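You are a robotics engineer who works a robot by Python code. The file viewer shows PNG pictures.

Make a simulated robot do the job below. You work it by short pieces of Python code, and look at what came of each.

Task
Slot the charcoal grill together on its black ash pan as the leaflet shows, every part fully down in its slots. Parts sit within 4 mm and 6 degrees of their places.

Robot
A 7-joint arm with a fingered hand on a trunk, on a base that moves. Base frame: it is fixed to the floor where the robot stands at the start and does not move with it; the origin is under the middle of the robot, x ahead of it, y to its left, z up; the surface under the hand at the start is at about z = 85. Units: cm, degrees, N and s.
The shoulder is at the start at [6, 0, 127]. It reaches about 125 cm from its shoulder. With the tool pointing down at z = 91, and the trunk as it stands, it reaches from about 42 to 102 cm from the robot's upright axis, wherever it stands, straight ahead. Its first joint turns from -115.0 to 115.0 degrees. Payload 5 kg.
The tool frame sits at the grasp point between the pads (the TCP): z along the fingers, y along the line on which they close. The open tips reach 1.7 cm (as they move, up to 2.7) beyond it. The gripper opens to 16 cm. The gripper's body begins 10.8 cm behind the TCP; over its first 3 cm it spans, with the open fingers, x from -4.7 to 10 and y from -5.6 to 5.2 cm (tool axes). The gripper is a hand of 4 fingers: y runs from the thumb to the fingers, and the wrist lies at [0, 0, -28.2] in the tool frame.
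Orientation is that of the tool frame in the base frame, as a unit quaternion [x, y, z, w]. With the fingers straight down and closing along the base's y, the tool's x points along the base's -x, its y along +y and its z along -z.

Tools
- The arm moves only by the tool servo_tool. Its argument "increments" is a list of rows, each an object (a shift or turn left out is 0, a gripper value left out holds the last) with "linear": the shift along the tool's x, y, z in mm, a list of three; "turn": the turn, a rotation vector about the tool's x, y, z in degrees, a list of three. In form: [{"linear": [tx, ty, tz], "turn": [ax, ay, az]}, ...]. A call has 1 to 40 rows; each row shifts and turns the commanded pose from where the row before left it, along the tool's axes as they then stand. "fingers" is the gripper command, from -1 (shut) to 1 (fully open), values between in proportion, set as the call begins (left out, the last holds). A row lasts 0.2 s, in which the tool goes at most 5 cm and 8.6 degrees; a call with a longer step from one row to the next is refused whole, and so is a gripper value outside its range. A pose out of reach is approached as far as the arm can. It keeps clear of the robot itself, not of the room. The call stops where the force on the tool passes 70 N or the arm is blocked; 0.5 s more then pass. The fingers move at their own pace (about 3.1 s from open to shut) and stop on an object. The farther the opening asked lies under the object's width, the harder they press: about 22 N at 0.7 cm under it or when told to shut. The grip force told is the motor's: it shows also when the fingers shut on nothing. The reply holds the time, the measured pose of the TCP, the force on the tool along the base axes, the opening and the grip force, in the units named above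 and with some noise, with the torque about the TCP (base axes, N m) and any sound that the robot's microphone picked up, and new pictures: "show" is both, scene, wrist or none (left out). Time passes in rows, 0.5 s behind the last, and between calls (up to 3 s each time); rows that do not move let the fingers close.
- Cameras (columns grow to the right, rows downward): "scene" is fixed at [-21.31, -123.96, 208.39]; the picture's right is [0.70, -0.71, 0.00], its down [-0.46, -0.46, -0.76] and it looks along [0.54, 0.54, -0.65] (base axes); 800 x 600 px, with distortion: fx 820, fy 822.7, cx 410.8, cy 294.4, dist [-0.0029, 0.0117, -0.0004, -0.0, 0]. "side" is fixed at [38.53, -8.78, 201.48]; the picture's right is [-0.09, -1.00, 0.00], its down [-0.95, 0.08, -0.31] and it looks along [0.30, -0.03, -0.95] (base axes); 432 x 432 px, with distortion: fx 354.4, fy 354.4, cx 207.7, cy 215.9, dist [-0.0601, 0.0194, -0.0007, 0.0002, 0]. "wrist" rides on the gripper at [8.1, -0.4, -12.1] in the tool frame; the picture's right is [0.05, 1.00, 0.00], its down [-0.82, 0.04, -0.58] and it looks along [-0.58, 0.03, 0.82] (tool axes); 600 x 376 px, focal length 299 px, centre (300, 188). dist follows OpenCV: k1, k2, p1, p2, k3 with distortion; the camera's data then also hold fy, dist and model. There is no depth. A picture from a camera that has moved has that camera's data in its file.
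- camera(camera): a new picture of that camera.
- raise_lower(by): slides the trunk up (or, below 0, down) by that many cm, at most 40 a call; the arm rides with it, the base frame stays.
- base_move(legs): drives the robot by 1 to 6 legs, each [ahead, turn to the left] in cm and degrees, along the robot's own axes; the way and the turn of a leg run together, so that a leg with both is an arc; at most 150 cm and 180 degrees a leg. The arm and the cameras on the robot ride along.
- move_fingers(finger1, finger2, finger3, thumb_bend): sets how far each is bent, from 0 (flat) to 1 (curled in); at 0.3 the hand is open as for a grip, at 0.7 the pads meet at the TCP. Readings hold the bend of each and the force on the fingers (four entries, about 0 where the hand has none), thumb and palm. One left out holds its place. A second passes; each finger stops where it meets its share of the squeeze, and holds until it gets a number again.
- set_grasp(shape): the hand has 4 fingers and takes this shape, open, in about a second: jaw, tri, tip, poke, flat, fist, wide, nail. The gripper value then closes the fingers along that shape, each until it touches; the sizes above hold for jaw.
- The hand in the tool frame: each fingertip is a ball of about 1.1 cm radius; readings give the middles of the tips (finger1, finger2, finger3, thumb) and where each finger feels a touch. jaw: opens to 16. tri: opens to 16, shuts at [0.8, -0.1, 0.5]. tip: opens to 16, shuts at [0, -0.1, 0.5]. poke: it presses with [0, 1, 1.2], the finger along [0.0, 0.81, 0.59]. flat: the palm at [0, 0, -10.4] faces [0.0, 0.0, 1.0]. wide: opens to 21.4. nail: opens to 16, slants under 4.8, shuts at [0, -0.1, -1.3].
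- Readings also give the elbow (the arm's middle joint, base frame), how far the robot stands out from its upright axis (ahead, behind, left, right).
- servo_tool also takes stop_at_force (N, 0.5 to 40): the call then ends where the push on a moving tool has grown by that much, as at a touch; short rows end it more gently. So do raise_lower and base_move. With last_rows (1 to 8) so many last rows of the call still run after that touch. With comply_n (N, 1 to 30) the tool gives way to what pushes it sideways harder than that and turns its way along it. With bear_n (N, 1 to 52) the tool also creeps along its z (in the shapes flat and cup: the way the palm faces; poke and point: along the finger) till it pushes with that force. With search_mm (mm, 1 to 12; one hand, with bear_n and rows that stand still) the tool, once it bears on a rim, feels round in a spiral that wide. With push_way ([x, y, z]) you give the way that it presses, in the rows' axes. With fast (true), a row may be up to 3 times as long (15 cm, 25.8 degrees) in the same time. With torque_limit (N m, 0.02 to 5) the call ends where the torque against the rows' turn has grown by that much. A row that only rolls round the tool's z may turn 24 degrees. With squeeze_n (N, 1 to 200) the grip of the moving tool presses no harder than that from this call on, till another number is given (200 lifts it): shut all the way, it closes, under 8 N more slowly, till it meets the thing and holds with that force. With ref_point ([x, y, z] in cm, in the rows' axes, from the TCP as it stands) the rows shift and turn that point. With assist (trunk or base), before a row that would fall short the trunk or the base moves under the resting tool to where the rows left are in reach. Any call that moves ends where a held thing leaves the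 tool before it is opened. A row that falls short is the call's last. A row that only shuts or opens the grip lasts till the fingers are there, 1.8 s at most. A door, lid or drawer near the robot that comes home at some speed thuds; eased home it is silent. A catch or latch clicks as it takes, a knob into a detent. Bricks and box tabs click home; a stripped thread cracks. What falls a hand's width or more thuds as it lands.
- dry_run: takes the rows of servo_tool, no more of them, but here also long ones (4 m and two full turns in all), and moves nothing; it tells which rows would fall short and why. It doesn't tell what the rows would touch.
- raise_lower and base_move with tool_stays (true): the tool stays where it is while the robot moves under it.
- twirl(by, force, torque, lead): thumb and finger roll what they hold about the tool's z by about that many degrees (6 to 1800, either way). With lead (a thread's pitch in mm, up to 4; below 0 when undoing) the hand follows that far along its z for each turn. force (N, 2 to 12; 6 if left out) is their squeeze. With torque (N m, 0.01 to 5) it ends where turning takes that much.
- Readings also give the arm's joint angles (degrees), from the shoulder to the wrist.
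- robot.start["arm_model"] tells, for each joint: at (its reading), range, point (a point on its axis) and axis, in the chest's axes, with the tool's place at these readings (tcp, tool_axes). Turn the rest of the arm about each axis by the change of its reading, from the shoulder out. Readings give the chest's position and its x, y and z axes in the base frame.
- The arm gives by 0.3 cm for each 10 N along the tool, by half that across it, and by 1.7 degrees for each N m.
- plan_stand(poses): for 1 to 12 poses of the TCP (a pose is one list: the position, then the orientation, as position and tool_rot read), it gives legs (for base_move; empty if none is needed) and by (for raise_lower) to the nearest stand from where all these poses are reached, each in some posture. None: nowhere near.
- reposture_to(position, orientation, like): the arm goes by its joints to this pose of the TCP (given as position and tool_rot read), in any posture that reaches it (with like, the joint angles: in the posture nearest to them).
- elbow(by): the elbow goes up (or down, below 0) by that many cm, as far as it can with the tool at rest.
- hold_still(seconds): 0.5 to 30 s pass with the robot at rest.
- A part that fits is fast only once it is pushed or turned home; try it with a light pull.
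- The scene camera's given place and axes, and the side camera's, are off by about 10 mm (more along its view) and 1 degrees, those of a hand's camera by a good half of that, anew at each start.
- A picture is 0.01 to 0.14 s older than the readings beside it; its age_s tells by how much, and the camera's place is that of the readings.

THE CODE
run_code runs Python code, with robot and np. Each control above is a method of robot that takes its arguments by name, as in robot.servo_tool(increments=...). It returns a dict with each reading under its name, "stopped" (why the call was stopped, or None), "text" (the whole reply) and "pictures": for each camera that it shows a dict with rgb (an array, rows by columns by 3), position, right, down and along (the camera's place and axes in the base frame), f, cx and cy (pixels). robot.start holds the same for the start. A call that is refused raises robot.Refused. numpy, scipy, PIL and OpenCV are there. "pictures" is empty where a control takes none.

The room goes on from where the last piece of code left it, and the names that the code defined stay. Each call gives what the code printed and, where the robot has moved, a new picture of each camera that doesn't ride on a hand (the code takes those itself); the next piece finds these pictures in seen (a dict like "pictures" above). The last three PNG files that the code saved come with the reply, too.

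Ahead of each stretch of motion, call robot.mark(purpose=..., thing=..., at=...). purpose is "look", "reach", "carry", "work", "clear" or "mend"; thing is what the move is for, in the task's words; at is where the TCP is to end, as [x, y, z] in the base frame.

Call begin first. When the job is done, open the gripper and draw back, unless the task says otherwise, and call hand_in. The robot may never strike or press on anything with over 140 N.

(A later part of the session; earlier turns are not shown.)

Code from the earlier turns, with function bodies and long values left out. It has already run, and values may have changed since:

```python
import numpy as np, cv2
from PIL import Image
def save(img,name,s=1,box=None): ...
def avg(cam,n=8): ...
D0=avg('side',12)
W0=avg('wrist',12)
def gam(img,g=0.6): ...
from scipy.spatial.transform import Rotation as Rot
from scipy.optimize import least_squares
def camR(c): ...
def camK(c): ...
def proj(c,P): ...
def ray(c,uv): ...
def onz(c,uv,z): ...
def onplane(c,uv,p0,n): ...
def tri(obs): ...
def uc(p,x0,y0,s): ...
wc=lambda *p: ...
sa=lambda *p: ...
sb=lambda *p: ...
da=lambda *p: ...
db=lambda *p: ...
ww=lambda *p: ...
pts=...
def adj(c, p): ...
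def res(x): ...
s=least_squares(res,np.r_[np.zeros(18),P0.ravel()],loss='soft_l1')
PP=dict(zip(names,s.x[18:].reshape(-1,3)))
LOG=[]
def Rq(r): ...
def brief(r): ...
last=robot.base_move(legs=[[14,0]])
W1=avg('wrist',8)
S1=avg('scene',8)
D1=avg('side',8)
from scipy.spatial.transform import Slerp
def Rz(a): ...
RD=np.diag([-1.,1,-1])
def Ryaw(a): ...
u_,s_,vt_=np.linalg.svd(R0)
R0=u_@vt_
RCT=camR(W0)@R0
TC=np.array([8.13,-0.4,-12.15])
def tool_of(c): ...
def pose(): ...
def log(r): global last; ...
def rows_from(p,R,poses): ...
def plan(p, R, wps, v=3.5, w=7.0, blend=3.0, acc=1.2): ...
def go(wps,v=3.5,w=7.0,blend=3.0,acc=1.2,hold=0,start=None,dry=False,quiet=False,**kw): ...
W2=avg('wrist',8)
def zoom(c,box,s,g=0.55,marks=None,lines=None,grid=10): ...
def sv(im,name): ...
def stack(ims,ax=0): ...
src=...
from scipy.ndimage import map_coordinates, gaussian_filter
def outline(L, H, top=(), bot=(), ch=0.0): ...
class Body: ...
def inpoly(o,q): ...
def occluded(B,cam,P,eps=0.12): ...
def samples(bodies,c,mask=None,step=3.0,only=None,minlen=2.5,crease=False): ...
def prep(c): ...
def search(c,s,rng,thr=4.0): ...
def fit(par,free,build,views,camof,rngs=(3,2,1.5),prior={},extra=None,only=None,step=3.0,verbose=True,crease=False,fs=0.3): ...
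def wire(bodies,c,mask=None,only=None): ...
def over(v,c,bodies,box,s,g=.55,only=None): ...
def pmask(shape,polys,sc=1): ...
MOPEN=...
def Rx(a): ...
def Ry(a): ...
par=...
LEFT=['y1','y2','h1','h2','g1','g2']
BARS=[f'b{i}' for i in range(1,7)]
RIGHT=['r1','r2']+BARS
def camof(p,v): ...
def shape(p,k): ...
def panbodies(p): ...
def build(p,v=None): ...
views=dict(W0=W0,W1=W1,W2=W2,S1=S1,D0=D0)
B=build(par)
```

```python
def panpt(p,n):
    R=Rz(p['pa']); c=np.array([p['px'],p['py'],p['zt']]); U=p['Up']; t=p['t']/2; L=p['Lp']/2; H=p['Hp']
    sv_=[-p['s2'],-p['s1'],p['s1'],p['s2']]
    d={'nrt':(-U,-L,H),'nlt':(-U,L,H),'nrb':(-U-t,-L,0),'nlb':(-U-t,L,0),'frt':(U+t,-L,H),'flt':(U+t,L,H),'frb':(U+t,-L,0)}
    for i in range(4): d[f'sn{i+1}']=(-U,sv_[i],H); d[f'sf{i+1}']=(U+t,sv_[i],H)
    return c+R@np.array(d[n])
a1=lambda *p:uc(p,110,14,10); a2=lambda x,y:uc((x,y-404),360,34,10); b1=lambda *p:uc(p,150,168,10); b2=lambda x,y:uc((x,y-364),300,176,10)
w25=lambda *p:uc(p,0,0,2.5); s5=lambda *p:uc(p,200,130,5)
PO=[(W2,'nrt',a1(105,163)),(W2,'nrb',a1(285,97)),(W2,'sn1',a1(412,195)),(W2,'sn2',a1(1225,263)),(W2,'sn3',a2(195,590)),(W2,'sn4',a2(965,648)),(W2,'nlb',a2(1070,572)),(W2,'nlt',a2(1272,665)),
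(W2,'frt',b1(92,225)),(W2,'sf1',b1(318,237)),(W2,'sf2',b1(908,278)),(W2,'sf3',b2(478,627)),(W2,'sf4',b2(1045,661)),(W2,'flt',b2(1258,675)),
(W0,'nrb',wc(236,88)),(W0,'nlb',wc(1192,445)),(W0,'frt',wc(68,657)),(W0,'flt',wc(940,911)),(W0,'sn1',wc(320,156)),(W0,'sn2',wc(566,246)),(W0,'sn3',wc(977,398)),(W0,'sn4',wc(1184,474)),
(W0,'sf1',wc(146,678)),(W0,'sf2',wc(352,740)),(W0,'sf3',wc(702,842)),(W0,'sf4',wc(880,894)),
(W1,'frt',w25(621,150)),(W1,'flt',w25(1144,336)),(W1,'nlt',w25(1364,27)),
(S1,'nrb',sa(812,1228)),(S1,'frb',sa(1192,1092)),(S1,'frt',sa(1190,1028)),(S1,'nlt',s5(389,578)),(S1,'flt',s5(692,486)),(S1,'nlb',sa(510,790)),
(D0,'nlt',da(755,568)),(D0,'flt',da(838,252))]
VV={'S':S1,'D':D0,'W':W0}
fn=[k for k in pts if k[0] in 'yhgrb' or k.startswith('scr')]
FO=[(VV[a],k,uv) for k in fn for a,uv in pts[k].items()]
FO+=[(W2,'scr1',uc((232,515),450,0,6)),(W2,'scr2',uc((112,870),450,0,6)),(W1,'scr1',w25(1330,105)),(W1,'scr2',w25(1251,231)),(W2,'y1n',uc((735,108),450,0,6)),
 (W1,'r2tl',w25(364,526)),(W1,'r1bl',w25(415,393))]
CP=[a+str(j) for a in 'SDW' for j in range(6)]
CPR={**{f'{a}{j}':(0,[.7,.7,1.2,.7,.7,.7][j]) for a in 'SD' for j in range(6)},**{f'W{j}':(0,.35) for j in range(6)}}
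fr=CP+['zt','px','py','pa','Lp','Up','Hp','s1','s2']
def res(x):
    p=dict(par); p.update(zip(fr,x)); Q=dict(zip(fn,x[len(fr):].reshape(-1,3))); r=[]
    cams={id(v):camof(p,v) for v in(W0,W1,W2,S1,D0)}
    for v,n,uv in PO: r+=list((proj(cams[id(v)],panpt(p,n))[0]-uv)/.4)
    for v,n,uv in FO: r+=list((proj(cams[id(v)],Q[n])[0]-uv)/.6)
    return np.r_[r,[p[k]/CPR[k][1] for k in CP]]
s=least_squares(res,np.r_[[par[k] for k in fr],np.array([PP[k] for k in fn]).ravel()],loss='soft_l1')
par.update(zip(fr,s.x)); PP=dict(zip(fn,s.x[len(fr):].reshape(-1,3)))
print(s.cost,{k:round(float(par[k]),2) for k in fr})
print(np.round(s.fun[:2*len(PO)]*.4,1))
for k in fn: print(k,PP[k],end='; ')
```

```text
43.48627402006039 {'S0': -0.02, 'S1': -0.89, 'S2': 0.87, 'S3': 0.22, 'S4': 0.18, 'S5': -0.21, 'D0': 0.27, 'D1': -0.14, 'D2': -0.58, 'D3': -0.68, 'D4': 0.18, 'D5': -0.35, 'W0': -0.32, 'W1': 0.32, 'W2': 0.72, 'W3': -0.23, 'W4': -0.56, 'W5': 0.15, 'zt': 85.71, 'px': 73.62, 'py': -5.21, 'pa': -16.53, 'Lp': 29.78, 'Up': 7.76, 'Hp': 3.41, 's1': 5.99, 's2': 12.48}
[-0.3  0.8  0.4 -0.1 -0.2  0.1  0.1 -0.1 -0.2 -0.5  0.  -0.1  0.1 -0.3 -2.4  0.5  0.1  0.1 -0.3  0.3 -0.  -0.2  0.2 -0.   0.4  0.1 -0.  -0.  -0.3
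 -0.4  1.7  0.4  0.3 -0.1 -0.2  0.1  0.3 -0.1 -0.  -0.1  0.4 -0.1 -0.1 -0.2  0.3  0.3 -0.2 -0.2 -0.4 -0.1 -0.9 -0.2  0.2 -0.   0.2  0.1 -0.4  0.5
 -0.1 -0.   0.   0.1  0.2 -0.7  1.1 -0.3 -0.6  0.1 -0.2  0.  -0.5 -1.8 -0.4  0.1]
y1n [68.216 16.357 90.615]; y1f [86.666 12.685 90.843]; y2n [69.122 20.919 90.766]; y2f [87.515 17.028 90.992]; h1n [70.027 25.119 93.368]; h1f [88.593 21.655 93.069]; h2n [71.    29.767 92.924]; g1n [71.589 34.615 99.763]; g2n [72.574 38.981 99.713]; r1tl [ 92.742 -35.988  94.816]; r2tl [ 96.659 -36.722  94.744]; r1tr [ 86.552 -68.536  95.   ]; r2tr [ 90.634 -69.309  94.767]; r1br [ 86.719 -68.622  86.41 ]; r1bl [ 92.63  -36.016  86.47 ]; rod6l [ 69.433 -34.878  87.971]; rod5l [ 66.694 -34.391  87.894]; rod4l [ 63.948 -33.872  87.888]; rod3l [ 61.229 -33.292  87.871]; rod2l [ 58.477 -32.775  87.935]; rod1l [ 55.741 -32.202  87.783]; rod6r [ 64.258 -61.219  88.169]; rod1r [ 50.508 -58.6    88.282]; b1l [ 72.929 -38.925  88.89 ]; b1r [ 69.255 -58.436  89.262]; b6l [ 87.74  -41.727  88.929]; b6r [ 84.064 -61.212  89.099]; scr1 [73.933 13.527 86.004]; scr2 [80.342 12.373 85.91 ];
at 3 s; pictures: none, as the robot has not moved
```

```python
def seti(k,a,b,off=None):
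    m=(a+b)/2; par[k+'x'],par[k+'y']=m[:2]; d=b-a; par[k+'a']=np.degrees(np.arctan2(d[1],d[0]))
for k in('y1','y2','h1'): seti(k,PP[k+'n'],PP[k+'f'])
for k in('h2','g1','g2'): par[k+'x'],par[k+'y']=(PP[k+'n']+Rz(-11.5)@[9.4,0,0])[:2]; par[k+'a']=-11.5
for k in('r1','r2'): seti(k,PP[k+'tr'],PP[k+'tl'])
for i in range(6): seti(f'b{i+1}',PP['b1r']+(PP['b6r']-PP['b1r'])*i/5,PP['b1l']+(PP['b6l']-PP['b1l'])*i/5)
par.update(zl=86.0,Hy=4.8,Hh=7.2,Hg=13.8,zr=86.4,He=2.3,Hb=2.65)
PANF=['zt','px','py','pa','Lp','Up','Hp','He','s1','s2']
objs=lambda ks,s='xya':[k+a for k in ks for a in s]
def extra(p):
    cams={id(v):camof(p,v) for v in(W0,W1,W2,S1,D0)}
    return np.concatenate([np.clip((proj(cams[id(v)],panpt(p,n))[0]-uv)/.5,-2,2) for v,n,uv in PO])
free=CP+PANF+objs(['y1','y2','h1','h2','g1','g2','r1','r2'])+['Ly','Hy','Lh','Hh','Lg','Hg','Lr','Hr','zl','zr']
pr={**CPR,**{k:(None,.5) for k in free if k not in CPR}}
only=['pn','pf','pr','pl','y1','y2','h1','h2','g1','g2','r1','r2']
import time; t0=time.time()
par,sig,SS=fit(par,free,build,views,camof,(3,2,1.5),pr,extra,only)
print(time.time()-t0); 
def show(ks): print('; '.join(f'{k} {par[k]:.2f}±{sig.get(k,0):.2f}' for k in ks))
show(free)
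B=build(par)
sv(over(W2,camof(par,W2),B,(100,0,600,230),3),'a.png')
sv(over(S1,camof(par,S1),B,(200,130,410,340),5),'b.png')
```

```text
{'W0': (367, 0.11), 'W1': (342, 0.17), 'W2': (549, 0.13), 'S1': (531, 0.15), 'D0': (339, 0.23)}
13.364461898803711
S0 -0.06±0.22; S1 -0.66±0.25; S2 1.00±0.20; S3 0.34±0.06; S4 0.16±0.06; S5 -0.05±0.05; D0 0.15±0.34; D1 -0.04±0.37; D2 -0.44±0.23; D3 -0.69±0.17; D4 0.25±0.15; D5 -0.21±0.04; W0 -0.07±0.05; W1 0.29±0.13; W2 0.58±0.18; W3 -0.34±0.03; W4 -0.65±0.03; W5 0.24±0.03; zt 85.64±0.21; px 73.67±0.04; py -5.02±0.04; pa -16.70±0.03; Lp 29.99±0.02; Up 7.83±0.00; Hp 3.54±0.02; He 2.02±0.02; s1 6.00±0.01; s2 12.50±0.02; y1x 77.38±0.04; y1y 14.44±0.05; y1a -10.52±0.09; y2x 78.23±0.04; y2y 18.86±0.05; y2a -10.52±0.12; h1x 79.05±0.06; h1y 23.26±0.05; h1a -11.17±0.22; h2x 79.82±0.06; h2y 27.58±0.06; h2a -10.73±0.20; g1x 80.71±0.06; g1y 32.07±0.07; g1a -11.01±0.21; g2x 81.42±0.07; g2y 36.44±0.07; g2a -11.16±0.21; r1x 89.48±0.05; r1y -52.15±0.05; r1a 79.14±0.05; r2x 93.33±0.05; r2y -52.90±0.05; r2a 79.10±0.07; Ly 18.85±0.02; Hy 5.00±0.02; Lh 18.79±0.05; Hh 7.37±0.04; Lg 18.62±0.04; Hg 14.26±0.04; Lr 33.21±0.04; Hr 8.50±0.02; zl 86.36±0.22; zr 86.47±0.22
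at 3 s; pictures: a.png, b.png
```

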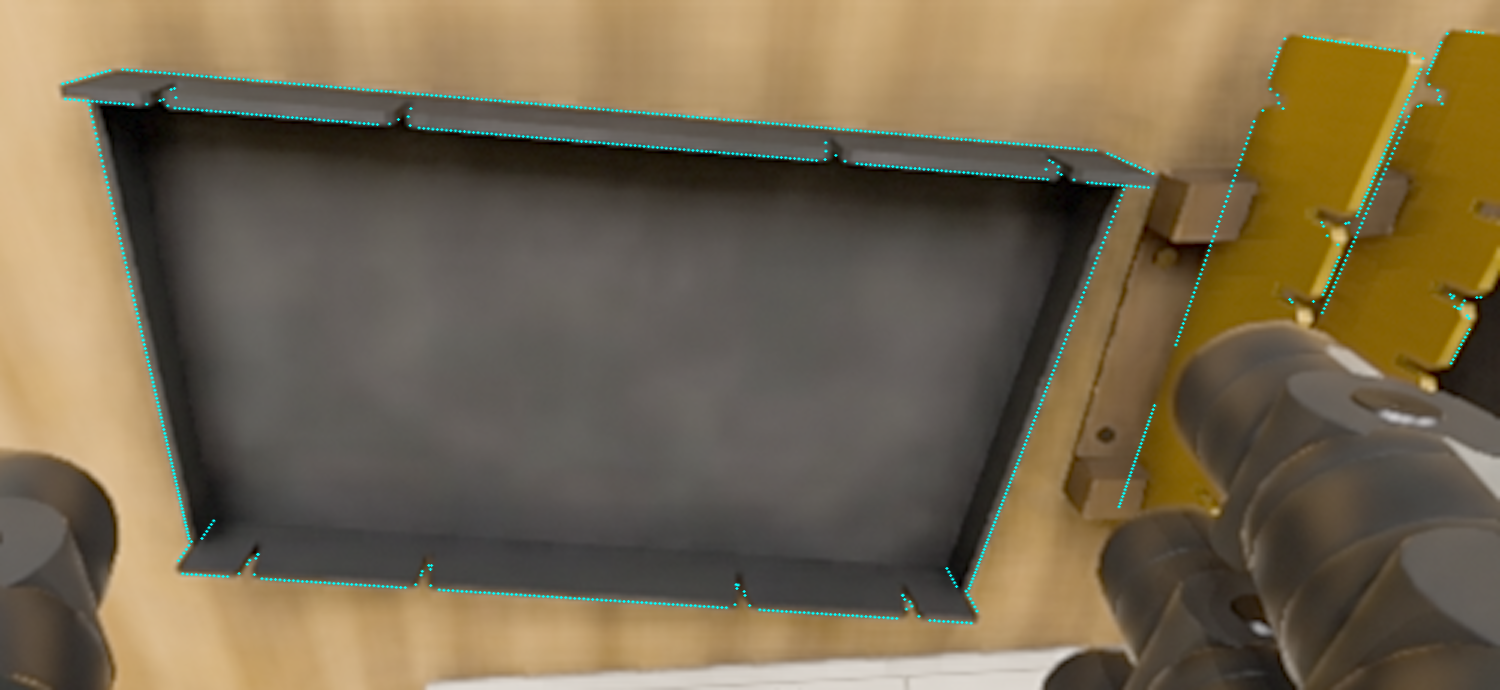

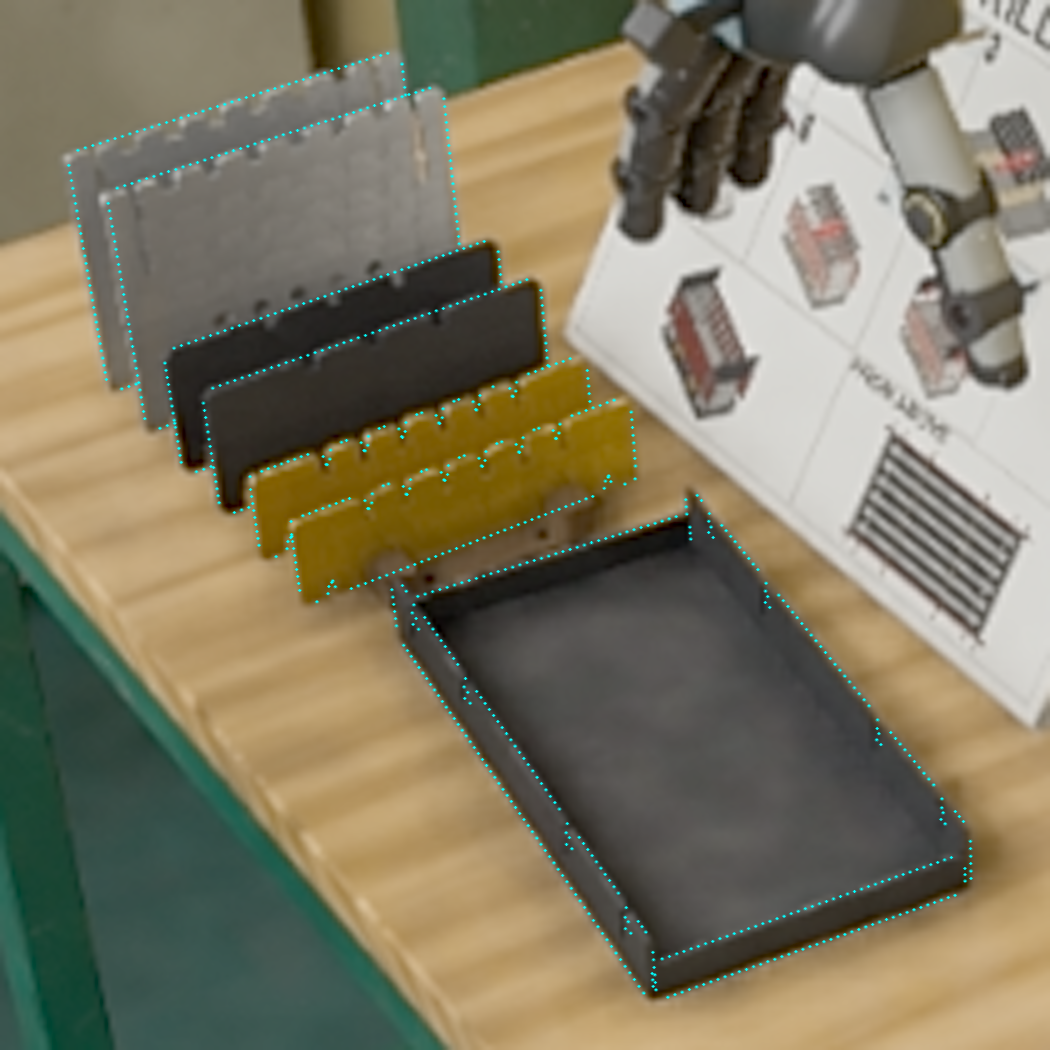

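```python
def rect(v,B,a0,a1,z0,z1,s=60,g=.55,side=None,draw=False):
    c=camof(par,v); cl=(c['position']-B.p)@B.R; y=np.sign(cl[1])*B.t/2 if side is None else side
    A,Z=np.meshgrid(np.arange(a0,a1,1/s),np.arange(z1,z0,-1/s))
    uv=proj(c,B.p+np.c_[A.ravel(),np.full(A.size,y),Z.ravel()]@B.R.T).astype(np.float32).reshape(*A.shape,2)
    im=gam(np.clip(cv2.remap(v['f32'],uv[...,0],uv[...,1],cv2.INTER_CUBIC),0,255),g).copy()
    for a in range(int(np.ceil(a0)),int(a1)+1):
        x=int((a-a0)*s); cv2.line(im,(x,0),(x,8),(0,0,255),1); cv2.putText(im,str(a),(x-6,20),0,.4,(0,0,255),1)
    for z in range(int(np.ceil(z0)),int(z1)+1):
        yy=int((z1-z)*s); cv2.line(im,(0,yy),(8,yy),(0,0,255),1); cv2.putText(im,str(z),(10,yy+4),0,.4,(0,0,255),1)
    if draw: cv2.polylines(im,[np.round(np.c_[(B.o[:,0]-a0)*s,(z1-B.o[:,1])*s]*16).astype(np.int32)],True,(0,255,255),1,cv2.LINE_AA,4)
    return im
S1=dict(avg('scene',1),**{k:S1[k] for k in('f32','rgb','cam')}); views['S1']=S1
sv(stack([rect(W2,B['y1'],-10,10,-.5,5.8,60),rect(W1,B['y1'],-10,10,-.5,5.8,60),rect(W2,B['pf'],-16,16,-.5,4.2,40)]),'a.png')
sv(stack([rect(S1,B['g1'],-10.5,10.5,3,15,45),rect(S1,B['h1'],-10.5,10.5,-.5,8.2,45,.4)]),'b.png')
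sv(stack([rect(S1,B['r1'],-17.5,17.5,-.5,9.2,38),rect(S1,B['b1'],-11,11,-1,3.5,55,.45),rect(W1,B['b4'],-11,11,-1,3.5,55,.45)]),'c.png')
```

```text
at 3 s; pictures: a.png, b.png, c.png
```

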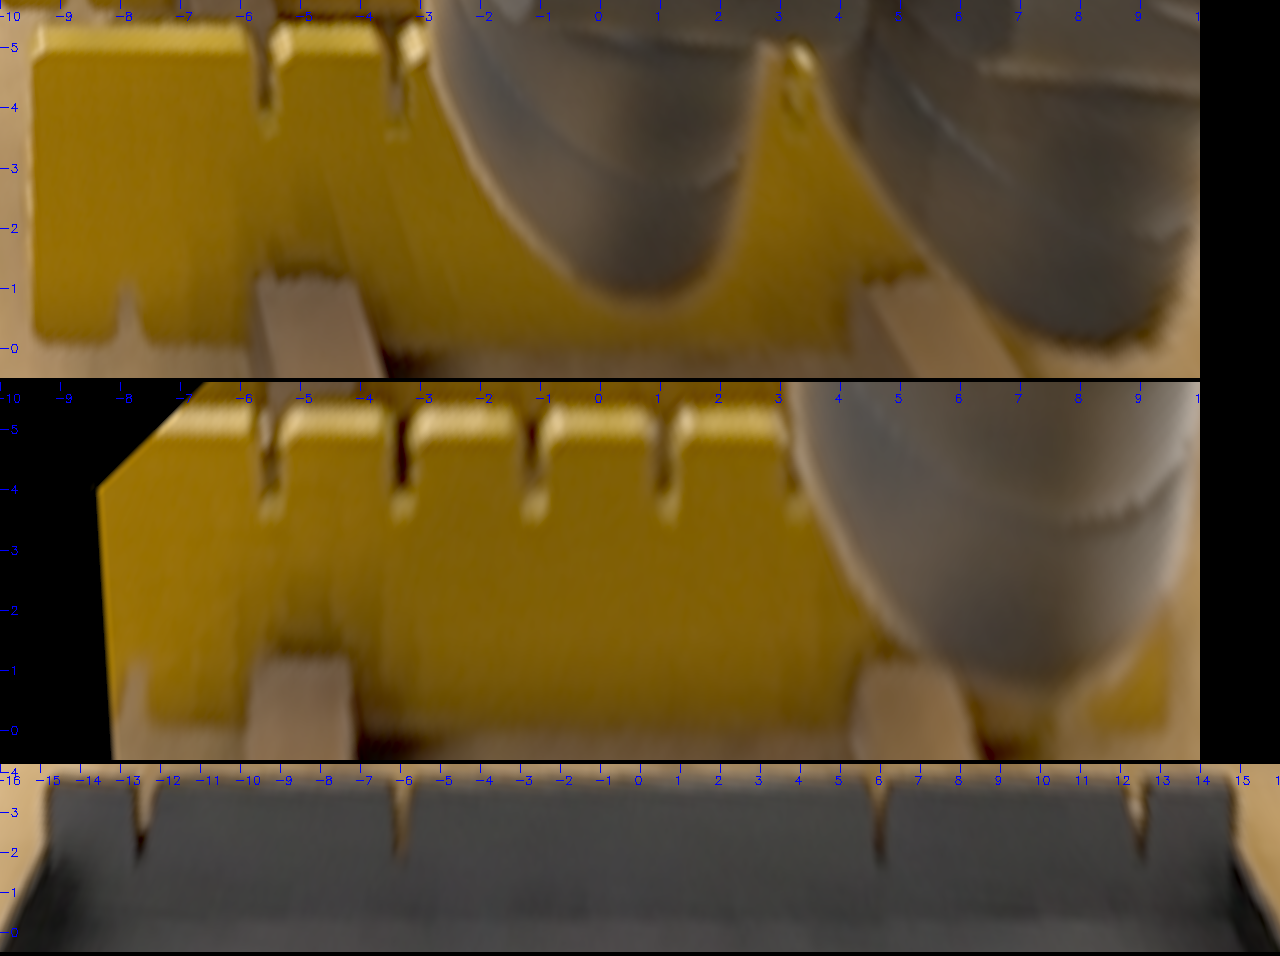

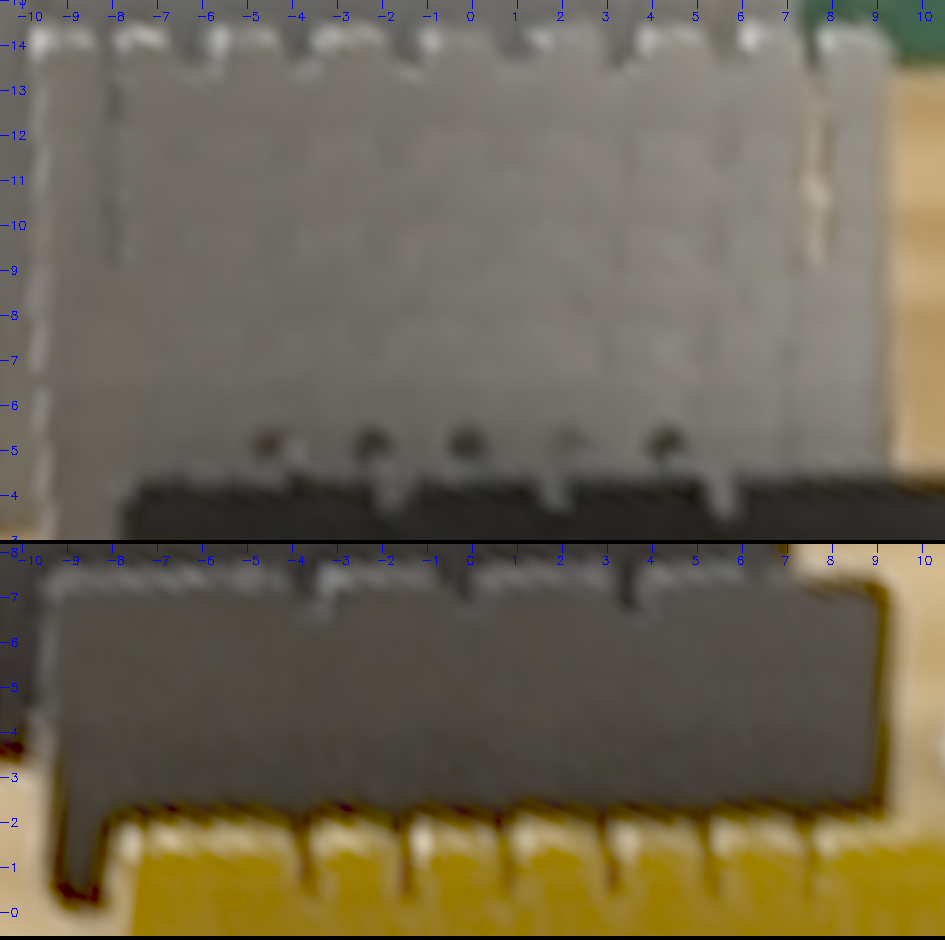

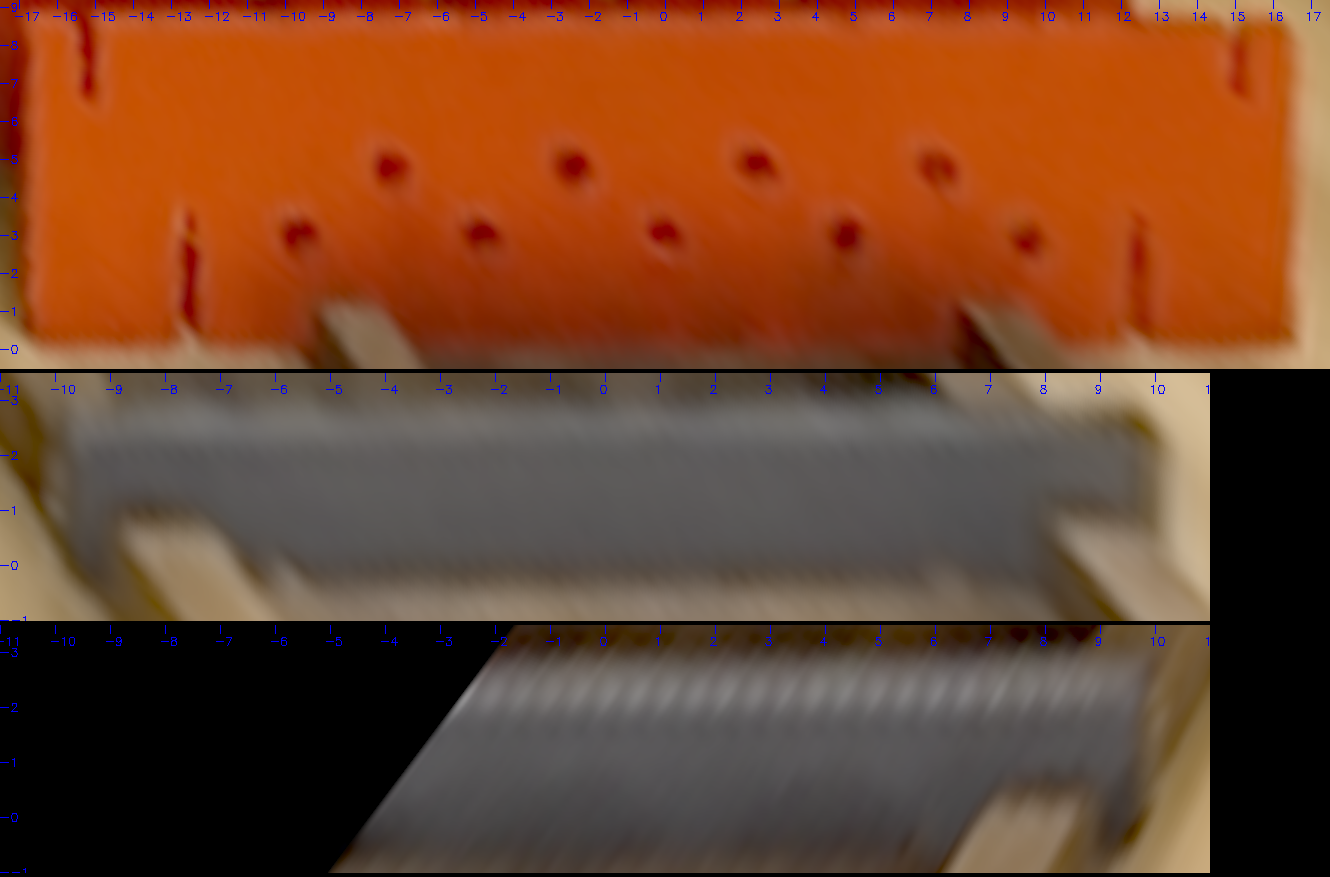

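```python
par.update(ny=2.2,dyt=1.5,dyb=1.25,dp=1.75,Lb=19.6,Hb=2.5,dbb=0.5,ng=2.34,dgt=5.2,dgb=1.25,drb=3.5,drt=2.0,s3=15.1,dhb=2.0,gw=0.8,gd=0.8,gm=1.2)
def shape(p,k):
    sl=lambda c,d,e=None:(c,p['sw'],d,p['sm'],p['se'] if e is None else e); U=p['Up']; pm=(-1,1)
    if k=='y': return outline(p['Ly'],p['Hy'],[sl((i-2.5)*p['ny'],p['dyt']) for i in range(6)],[sl(s*U,p['dyb']) for s in pm],0.15)
    if k=='g': return outline(p['Lg'],p['Hg'],[((i-2.5)*p['ng'],p['gw'],p['gd'],p['gm'],0.35) for i in range(6)]+[sl(s*U,p['dgt']) for s in pm],[sl(s*U,p['dgb']) for s in pm],0.15)
    if k=='h': return outline(p['Lh'],p['Hh'],[(c,0.5,0.7,0.8,0.3) for c in(-3.55,0,3.55)],[sl(s*U,p['dhb']) for s in pm],0.3)
    if k=='r': return outline(p['Lr'],p['Hr'],[sl(s*p['s3'],p['drt']) for s in pm],[sl(s*p['s2'],p['drb']) for s in pm],0.15)
    if k=='b': return outline(p['Lb'],p['Hb'],[],[sl(s*p['s1'],p['dbb'],0.3) for s in pm],0.15)
fw=lambda w:w/8-1
tgt=np.array([par['y1x'],par['y1y'],97.0])+Rz(par['y1a'])@[-1.5,0,0]
robot.mark(purpose='reach',thing='first yellow bearer',at=[par['y1x'],par['y1y'],90.0])
r=go([(tgt,Ryaw(par['y1a']))],v=2.0,fingers=fw(2.4))
W3=avg('wrist',8); S3=avg('scene',8); W3['cam']='W'; S3['cam']='S'
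B=build(par)
sv(over(W3,camof(par,W3),B,(0,0,600,376),2.5),'a.png')
sv(zoom(S3,(220,130,380,270),6),'b.png')
```

```text
rows 12 at [76.033 14.551 97.091] err [ 0.128 -0.165  0.091] rot err [ 0.005 -0.077  0.007]
t 6.2 pos [75.87, 14.58, 97.19] q [0.093, 0.996, -0.001, 0.0] F [0.3, -0.7, 0.3] M [0.03, 0.0, 0.02] w 2.8 gf 5.6 stop None
  ff [0.0, 0.0, 0.0, 0.1, 0.0, 0.1] tips [[2.99, 2.02, 0.54], [0.03, 2.02, 0.61], [-3.04, 2.02, 0.6], [0.03, -2.81, 0.25]] j [-5.9, 37.0, 10.7, 116.9, -14.2, 27.4, -52.3] snd None
at 6 s; pictures: scene, side, a.png, b.png
```

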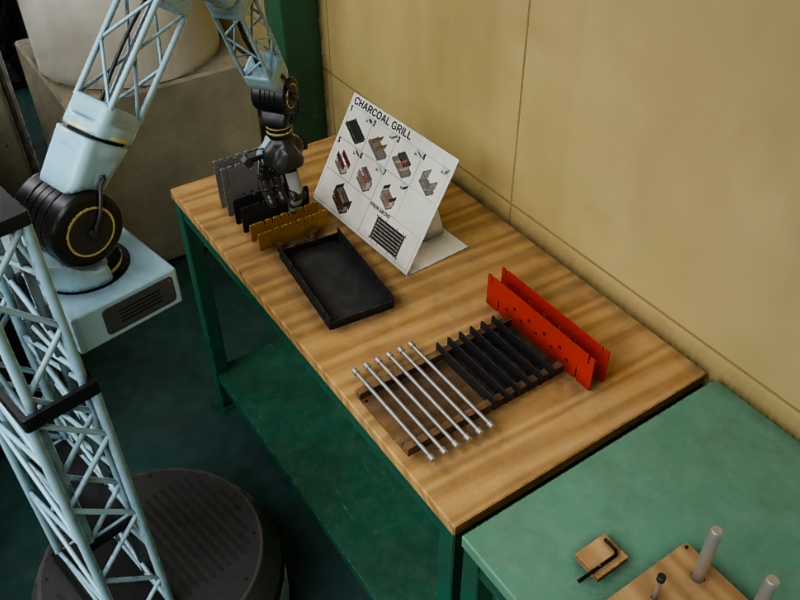

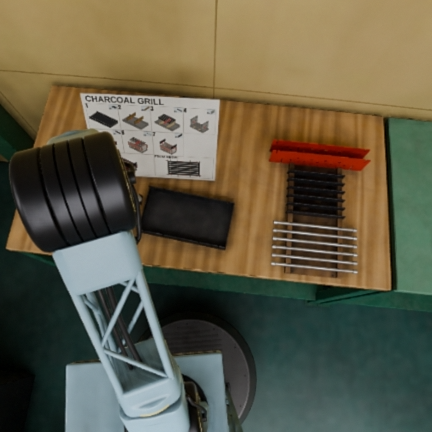

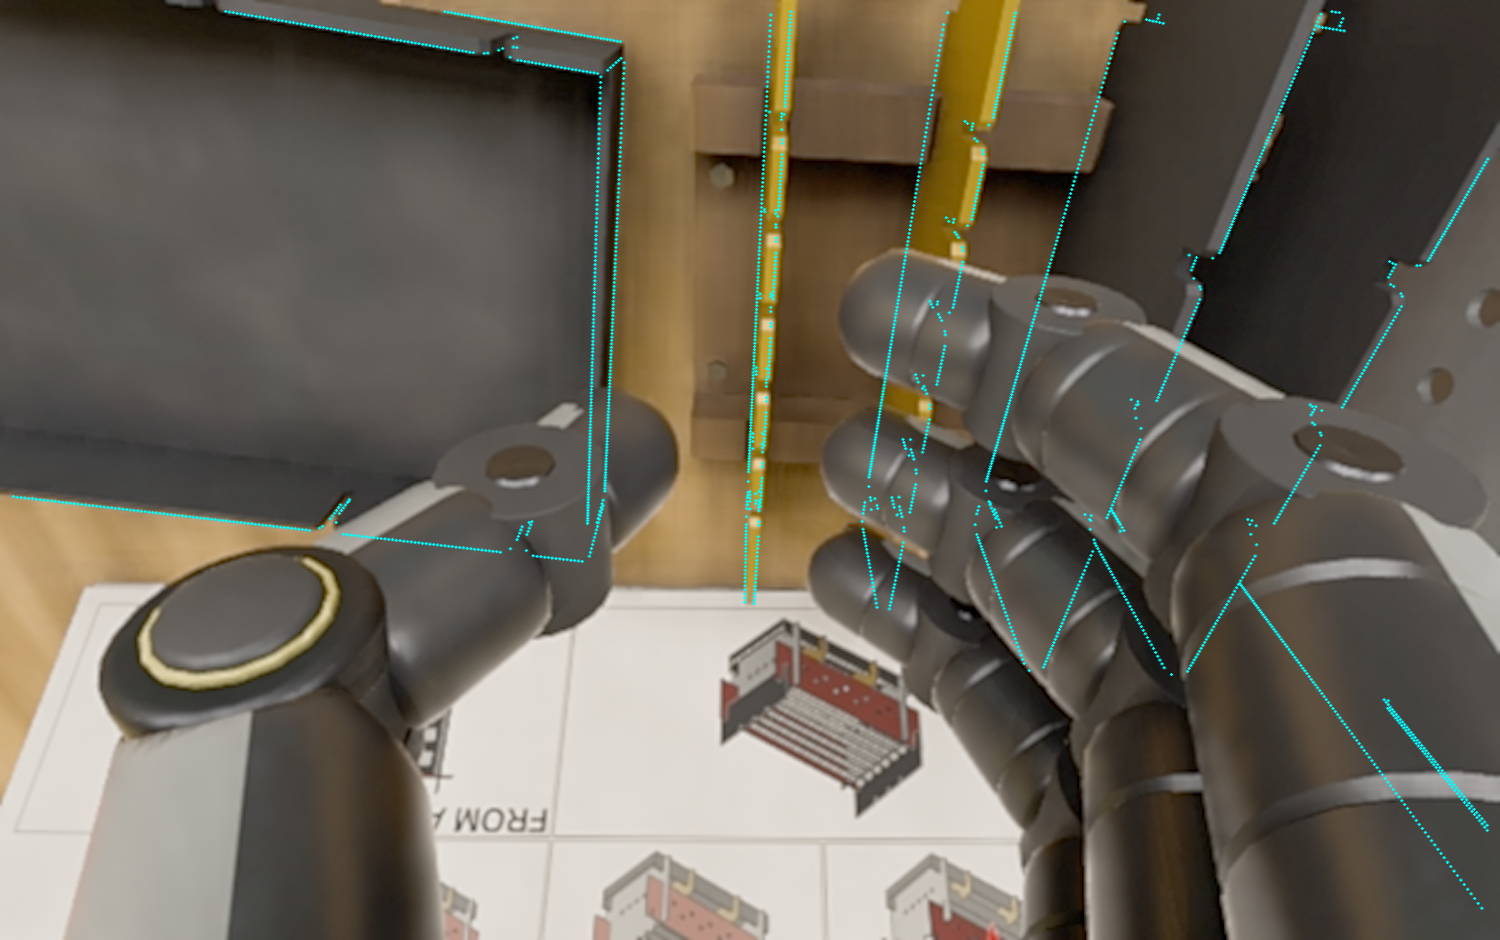

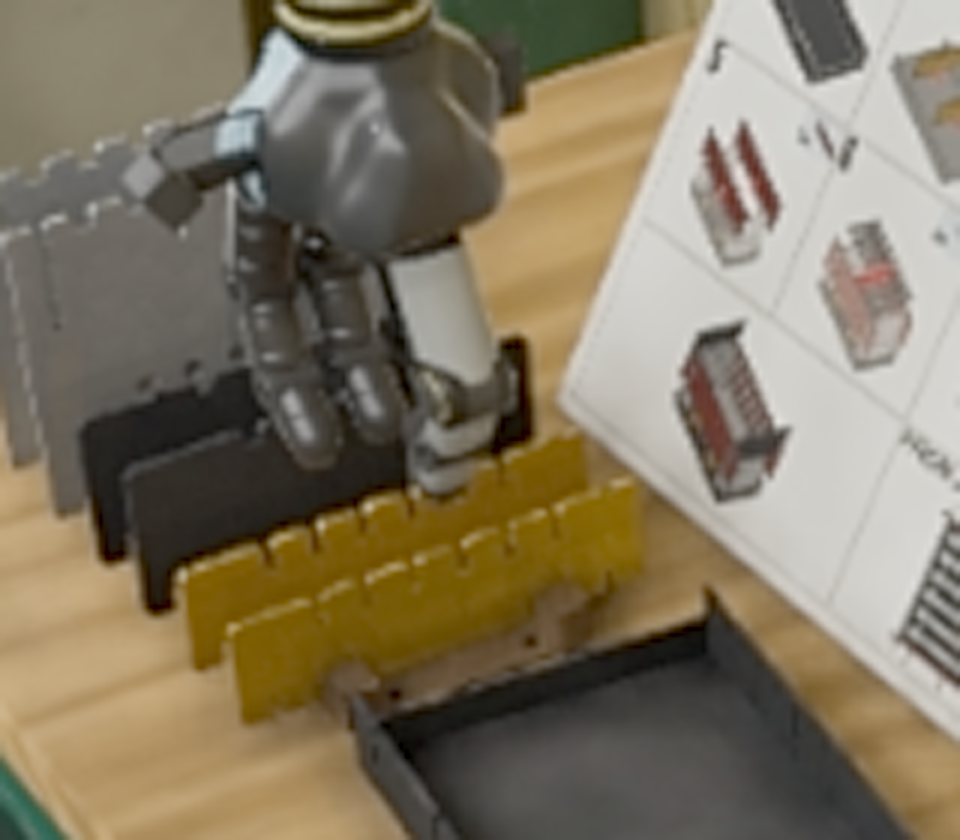

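```python
def toolcam(v,p=None):
    c=camof(p or par,v); q,Q=tool_of(v); d={k:c[k] for k in('f','cx','cy','rgb')}
    d['position']=Q.T@(c['position']-q)
    for k in('right','down','along'): d[k]=Q.T@c[k]
    return d
tc=toolcam(W3); print(tc['position'])
ex=np.array([1.,0,0])
for n,uv,x in[('f1 tip',(897,308),3),('f1 dip',(1067,302),4.2),('f1 pip',(1350,455),4.35),('f2 dip',(1012,476),1.2),('f3 dip',(962,612),-1.8),('th tip',(622,455),0),('th dip',(520,465),1.2),('th pip',(240,615),1.6)]:
    print(n,onplane(tc,w25(*uv),[x,0,0],ex))
im=zoom(W3,(150,80,500,376),4)
for tp in last['fingertips']:
    uv=proj(tc,tp)[0]; d=np.linalg.norm(np.array(tp)-tc['position'])
    cv2.circle(im,tuple(int(a) for a in (uv-[150,80]+.5)*4),int(4*299.2*1.1/d),(0,255,255),1)
sv(im,'a.png')
print(last['bend'])
for t,p,R,cp,cR,F in LOG: print(R.T@(cp-p))
```

```text
[  7.556  -0.443 -11.839]
f1 tip [[ 3.     1.928 -1.006]]
f1 dip [[ 4.2    3.38  -3.471]]
f1 pip [[ 4.35   4.502 -6.818]]
f2 dip [[ 1.2    3.646 -2.819]]
f3 dip [[-1.8    3.546 -2.702]]
th tip [[ 0.    -2.48  -0.921]]
th dip [[ 1.2   -3.577 -3.007]]
th pip [[ 1.6   -5.545 -6.416]]
[0.65, 0.65, 0.65, 0.62]
[  8.107  -0.32  -12.2  ]
[  7.977  -0.449 -12.041]
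at 6 s; pictures: a.png
```

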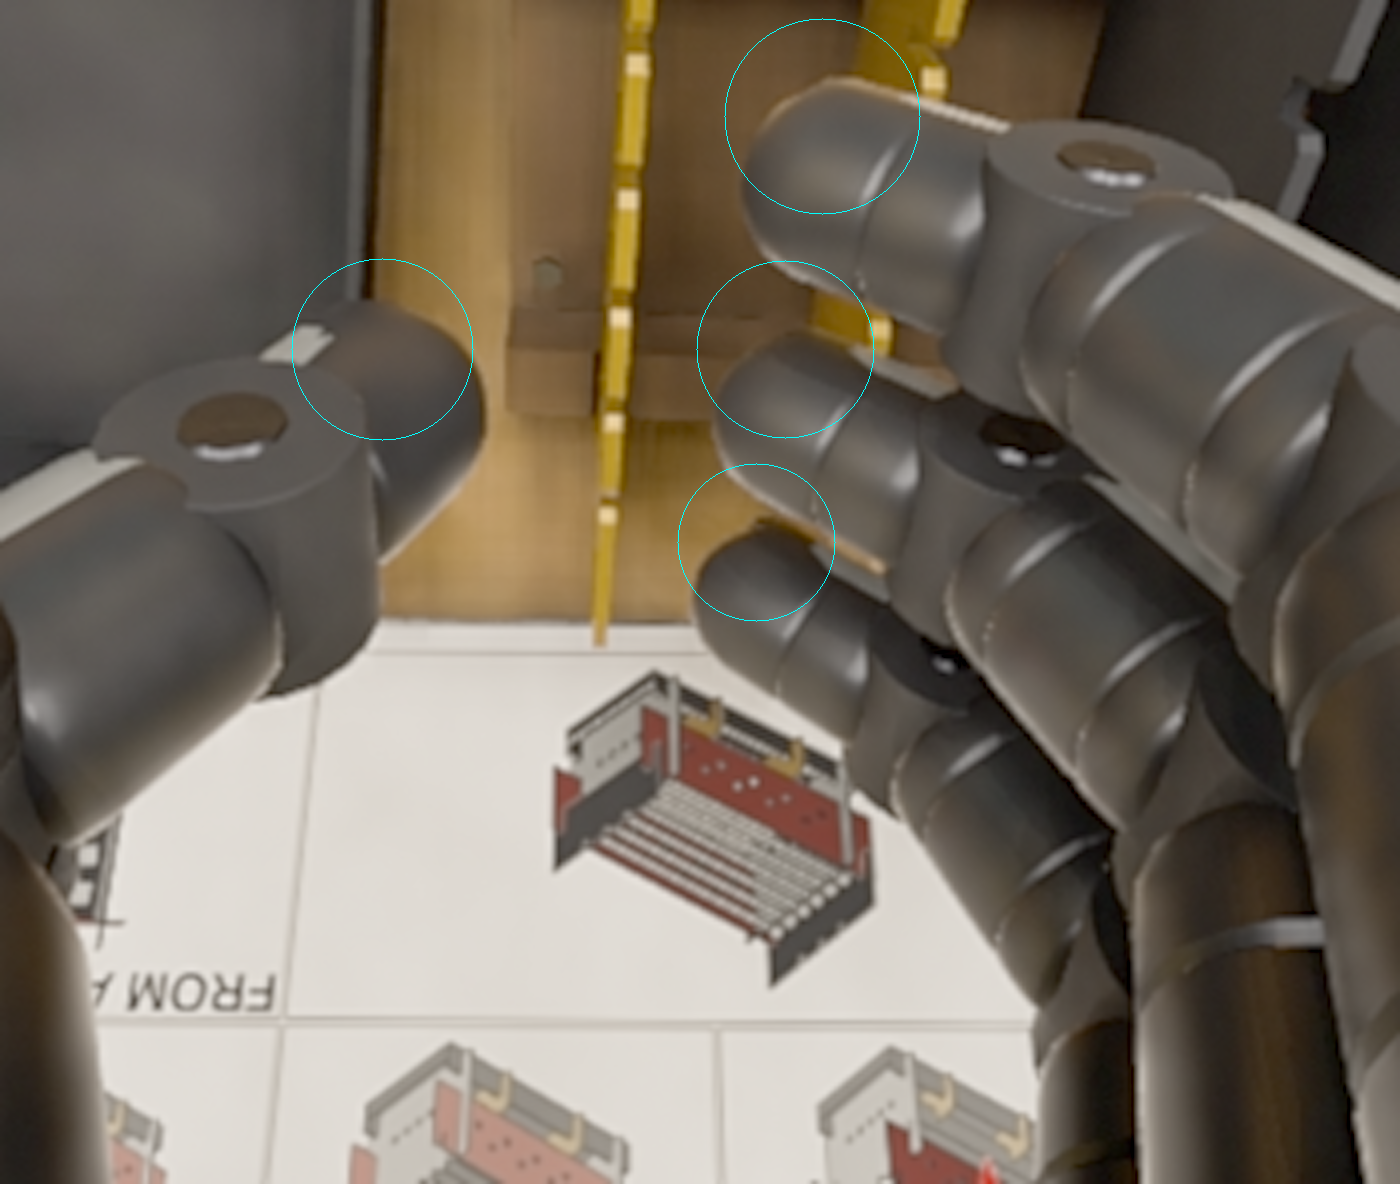

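```python
A=[]
for i in range(10):
    r=log(robot.hold_still(seconds=0.5)); c=robot.camera(camera='wrist')['pictures']['wrist']
    A.append(np.r_[r['position'],c['position'],np.degrees(Rot.from_matrix(Rq(r)@Ryaw(par['y1a']).T).as_rotvec()),np.degrees(Rot.from_matrix(tool_of(c)[1]@Ryaw(par['y1a']).T).as_rotvec()),r['force']])
A=np.array(A); print(A[:4]); print(A.mean(0)); print(A.std(0)); brief(r); print(r['text'])
print(np.mean([R.T@(cp-p) for t,p,R,cp,cR,F in LOG],0))
```

```text
[[ 75.87   14.58   97.17   67.94   15.63  109.21    0.      0.     -0.147   0.078  -0.125  -0.006   0.     -0.1     0.   ]
 [ 75.86   14.58   97.17   67.94   15.62  109.22    0.      0.     -0.147   0.078  -0.121  -0.009  -0.2     0.8    -0.5  ]
 [ 75.86   14.58   97.17   67.94   15.62  109.22    0.      0.     -0.147   0.075  -0.12   -0.009  -0.7    -0.6     0.8  ]
 [ 75.86   14.58   97.17   67.94   15.62  109.21    0.      0.     -0.147   0.078  -0.121  -0.009  -0.2     0.4     0.2  ]]
[ 75.861  14.58   97.17   67.94   15.621 109.216   0.      0.     -0.147   0.077  -0.121  -0.009  -0.07    0.13    0.03 ]
[0.003 0.    0.    0.    0.003 0.005 0.    0.    0.    0.001 0.001 0.001 0.454 0.598 0.512]
t 11.3 pos [75.86, 14.58, 97.17] q [0.093, 0.996, 0.0, 0.0] F [0.3, -0.8, -0.3] M [-0.02, 0.03, 0.01] w 2.53 gf 0.1 stop None
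  ff [0.0, 0.1, 0.0, 0.0, 0.0, 0.0] tips [[2.95, 2.3, 0.58], [-0.01, 2.29, 0.67], [-3.02, 2.33, 0.56], [-0.03, -2.51, 0.4]] j [-5.8, 37.0, 10.7, 117.0, -14.1, 27.2, -52.4] snd None
time_s: 11.3
position: [75.86, 14.58, 97.17]
tool_rot: [0.093, 0.996, 0.0, 0.0]
force: [0.3, -0.8, -0.3]
mean force: [-0.16, 0.08, 0.12]
moment: [-0.02, 0.03, 0.01]
gripper_width: 2.53
gripper_force: 0.1
shape: jaw
bend: [0.64, 0.64, 0.64, 0.64]
finger forces: [0.0, 0.1, 0.0, 0.0, 0.0, 0.0]
fingertips: [[2.95, 2.3, 0.58], [-0.01, 2.29, 0.67], [-3.02, 2.33, 0.56], [-0.03, -2.51, 0.4]]
joint angles: [-5.8, 37.0, 10.7, 117.0, -14.1, 27.2, -52.4]
elbow: [53.25, 4.43, 164.12]
trunk travel left (down, up): [-62.5, 36.5]
robot x, y, heading: [13.92, 0.15, -0.2]
stands out: [68.5, 31.0, 35.0, 35.0]
chest position: [14.06, -0.06, 127.01]
chest axes: [[1.0, 0.0, -0.0001], [0.0, 1.0, -0.0001], [0.0001, 0.0001, 1.0]]
[  7.988  -0.434 -12.058]
at 11 s; pictures: scene, side
```

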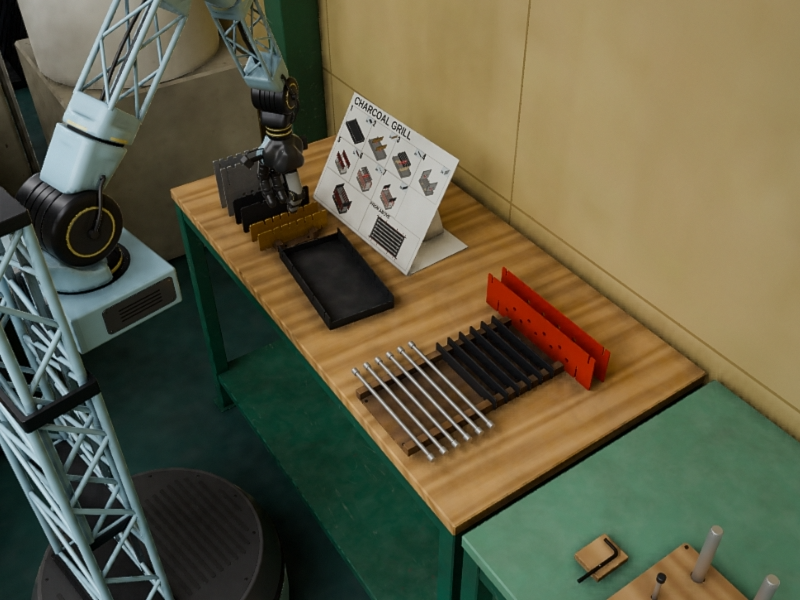

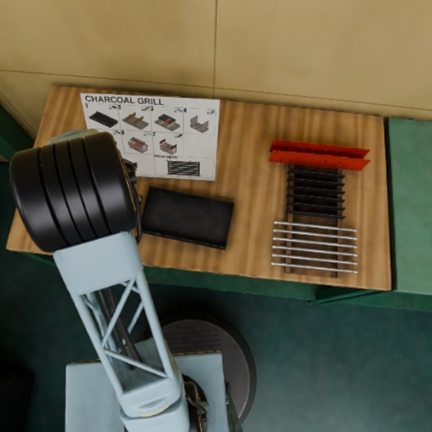

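```python
W3=avg('wrist',10); S3=avg('scene',10); W3['cam']='W'; S3['cam']='S'; D3=avg('side',10); D3['cam']='D'
TIPS3=np.array([[3,2.3,.6],[0,2.3,.6],[-3,2.3,.6],[0,-2.51,.4]])
sv(zoom(W3,(315,90,455,270),7),'a.png')
sv(zoom(W3,(160,140,290,270),7),'b.png')
q,Q=tool_of(W3); cS=camof(par,S3)
sv(zoom(S3,(245,140,325,225),12,marks=proj(cS,q+np.r_[TIPS3,[tc['position']]]@Q.T)),'c.png')
```

```text
at 11 s; pictures: a.png, b.png, c.png
```

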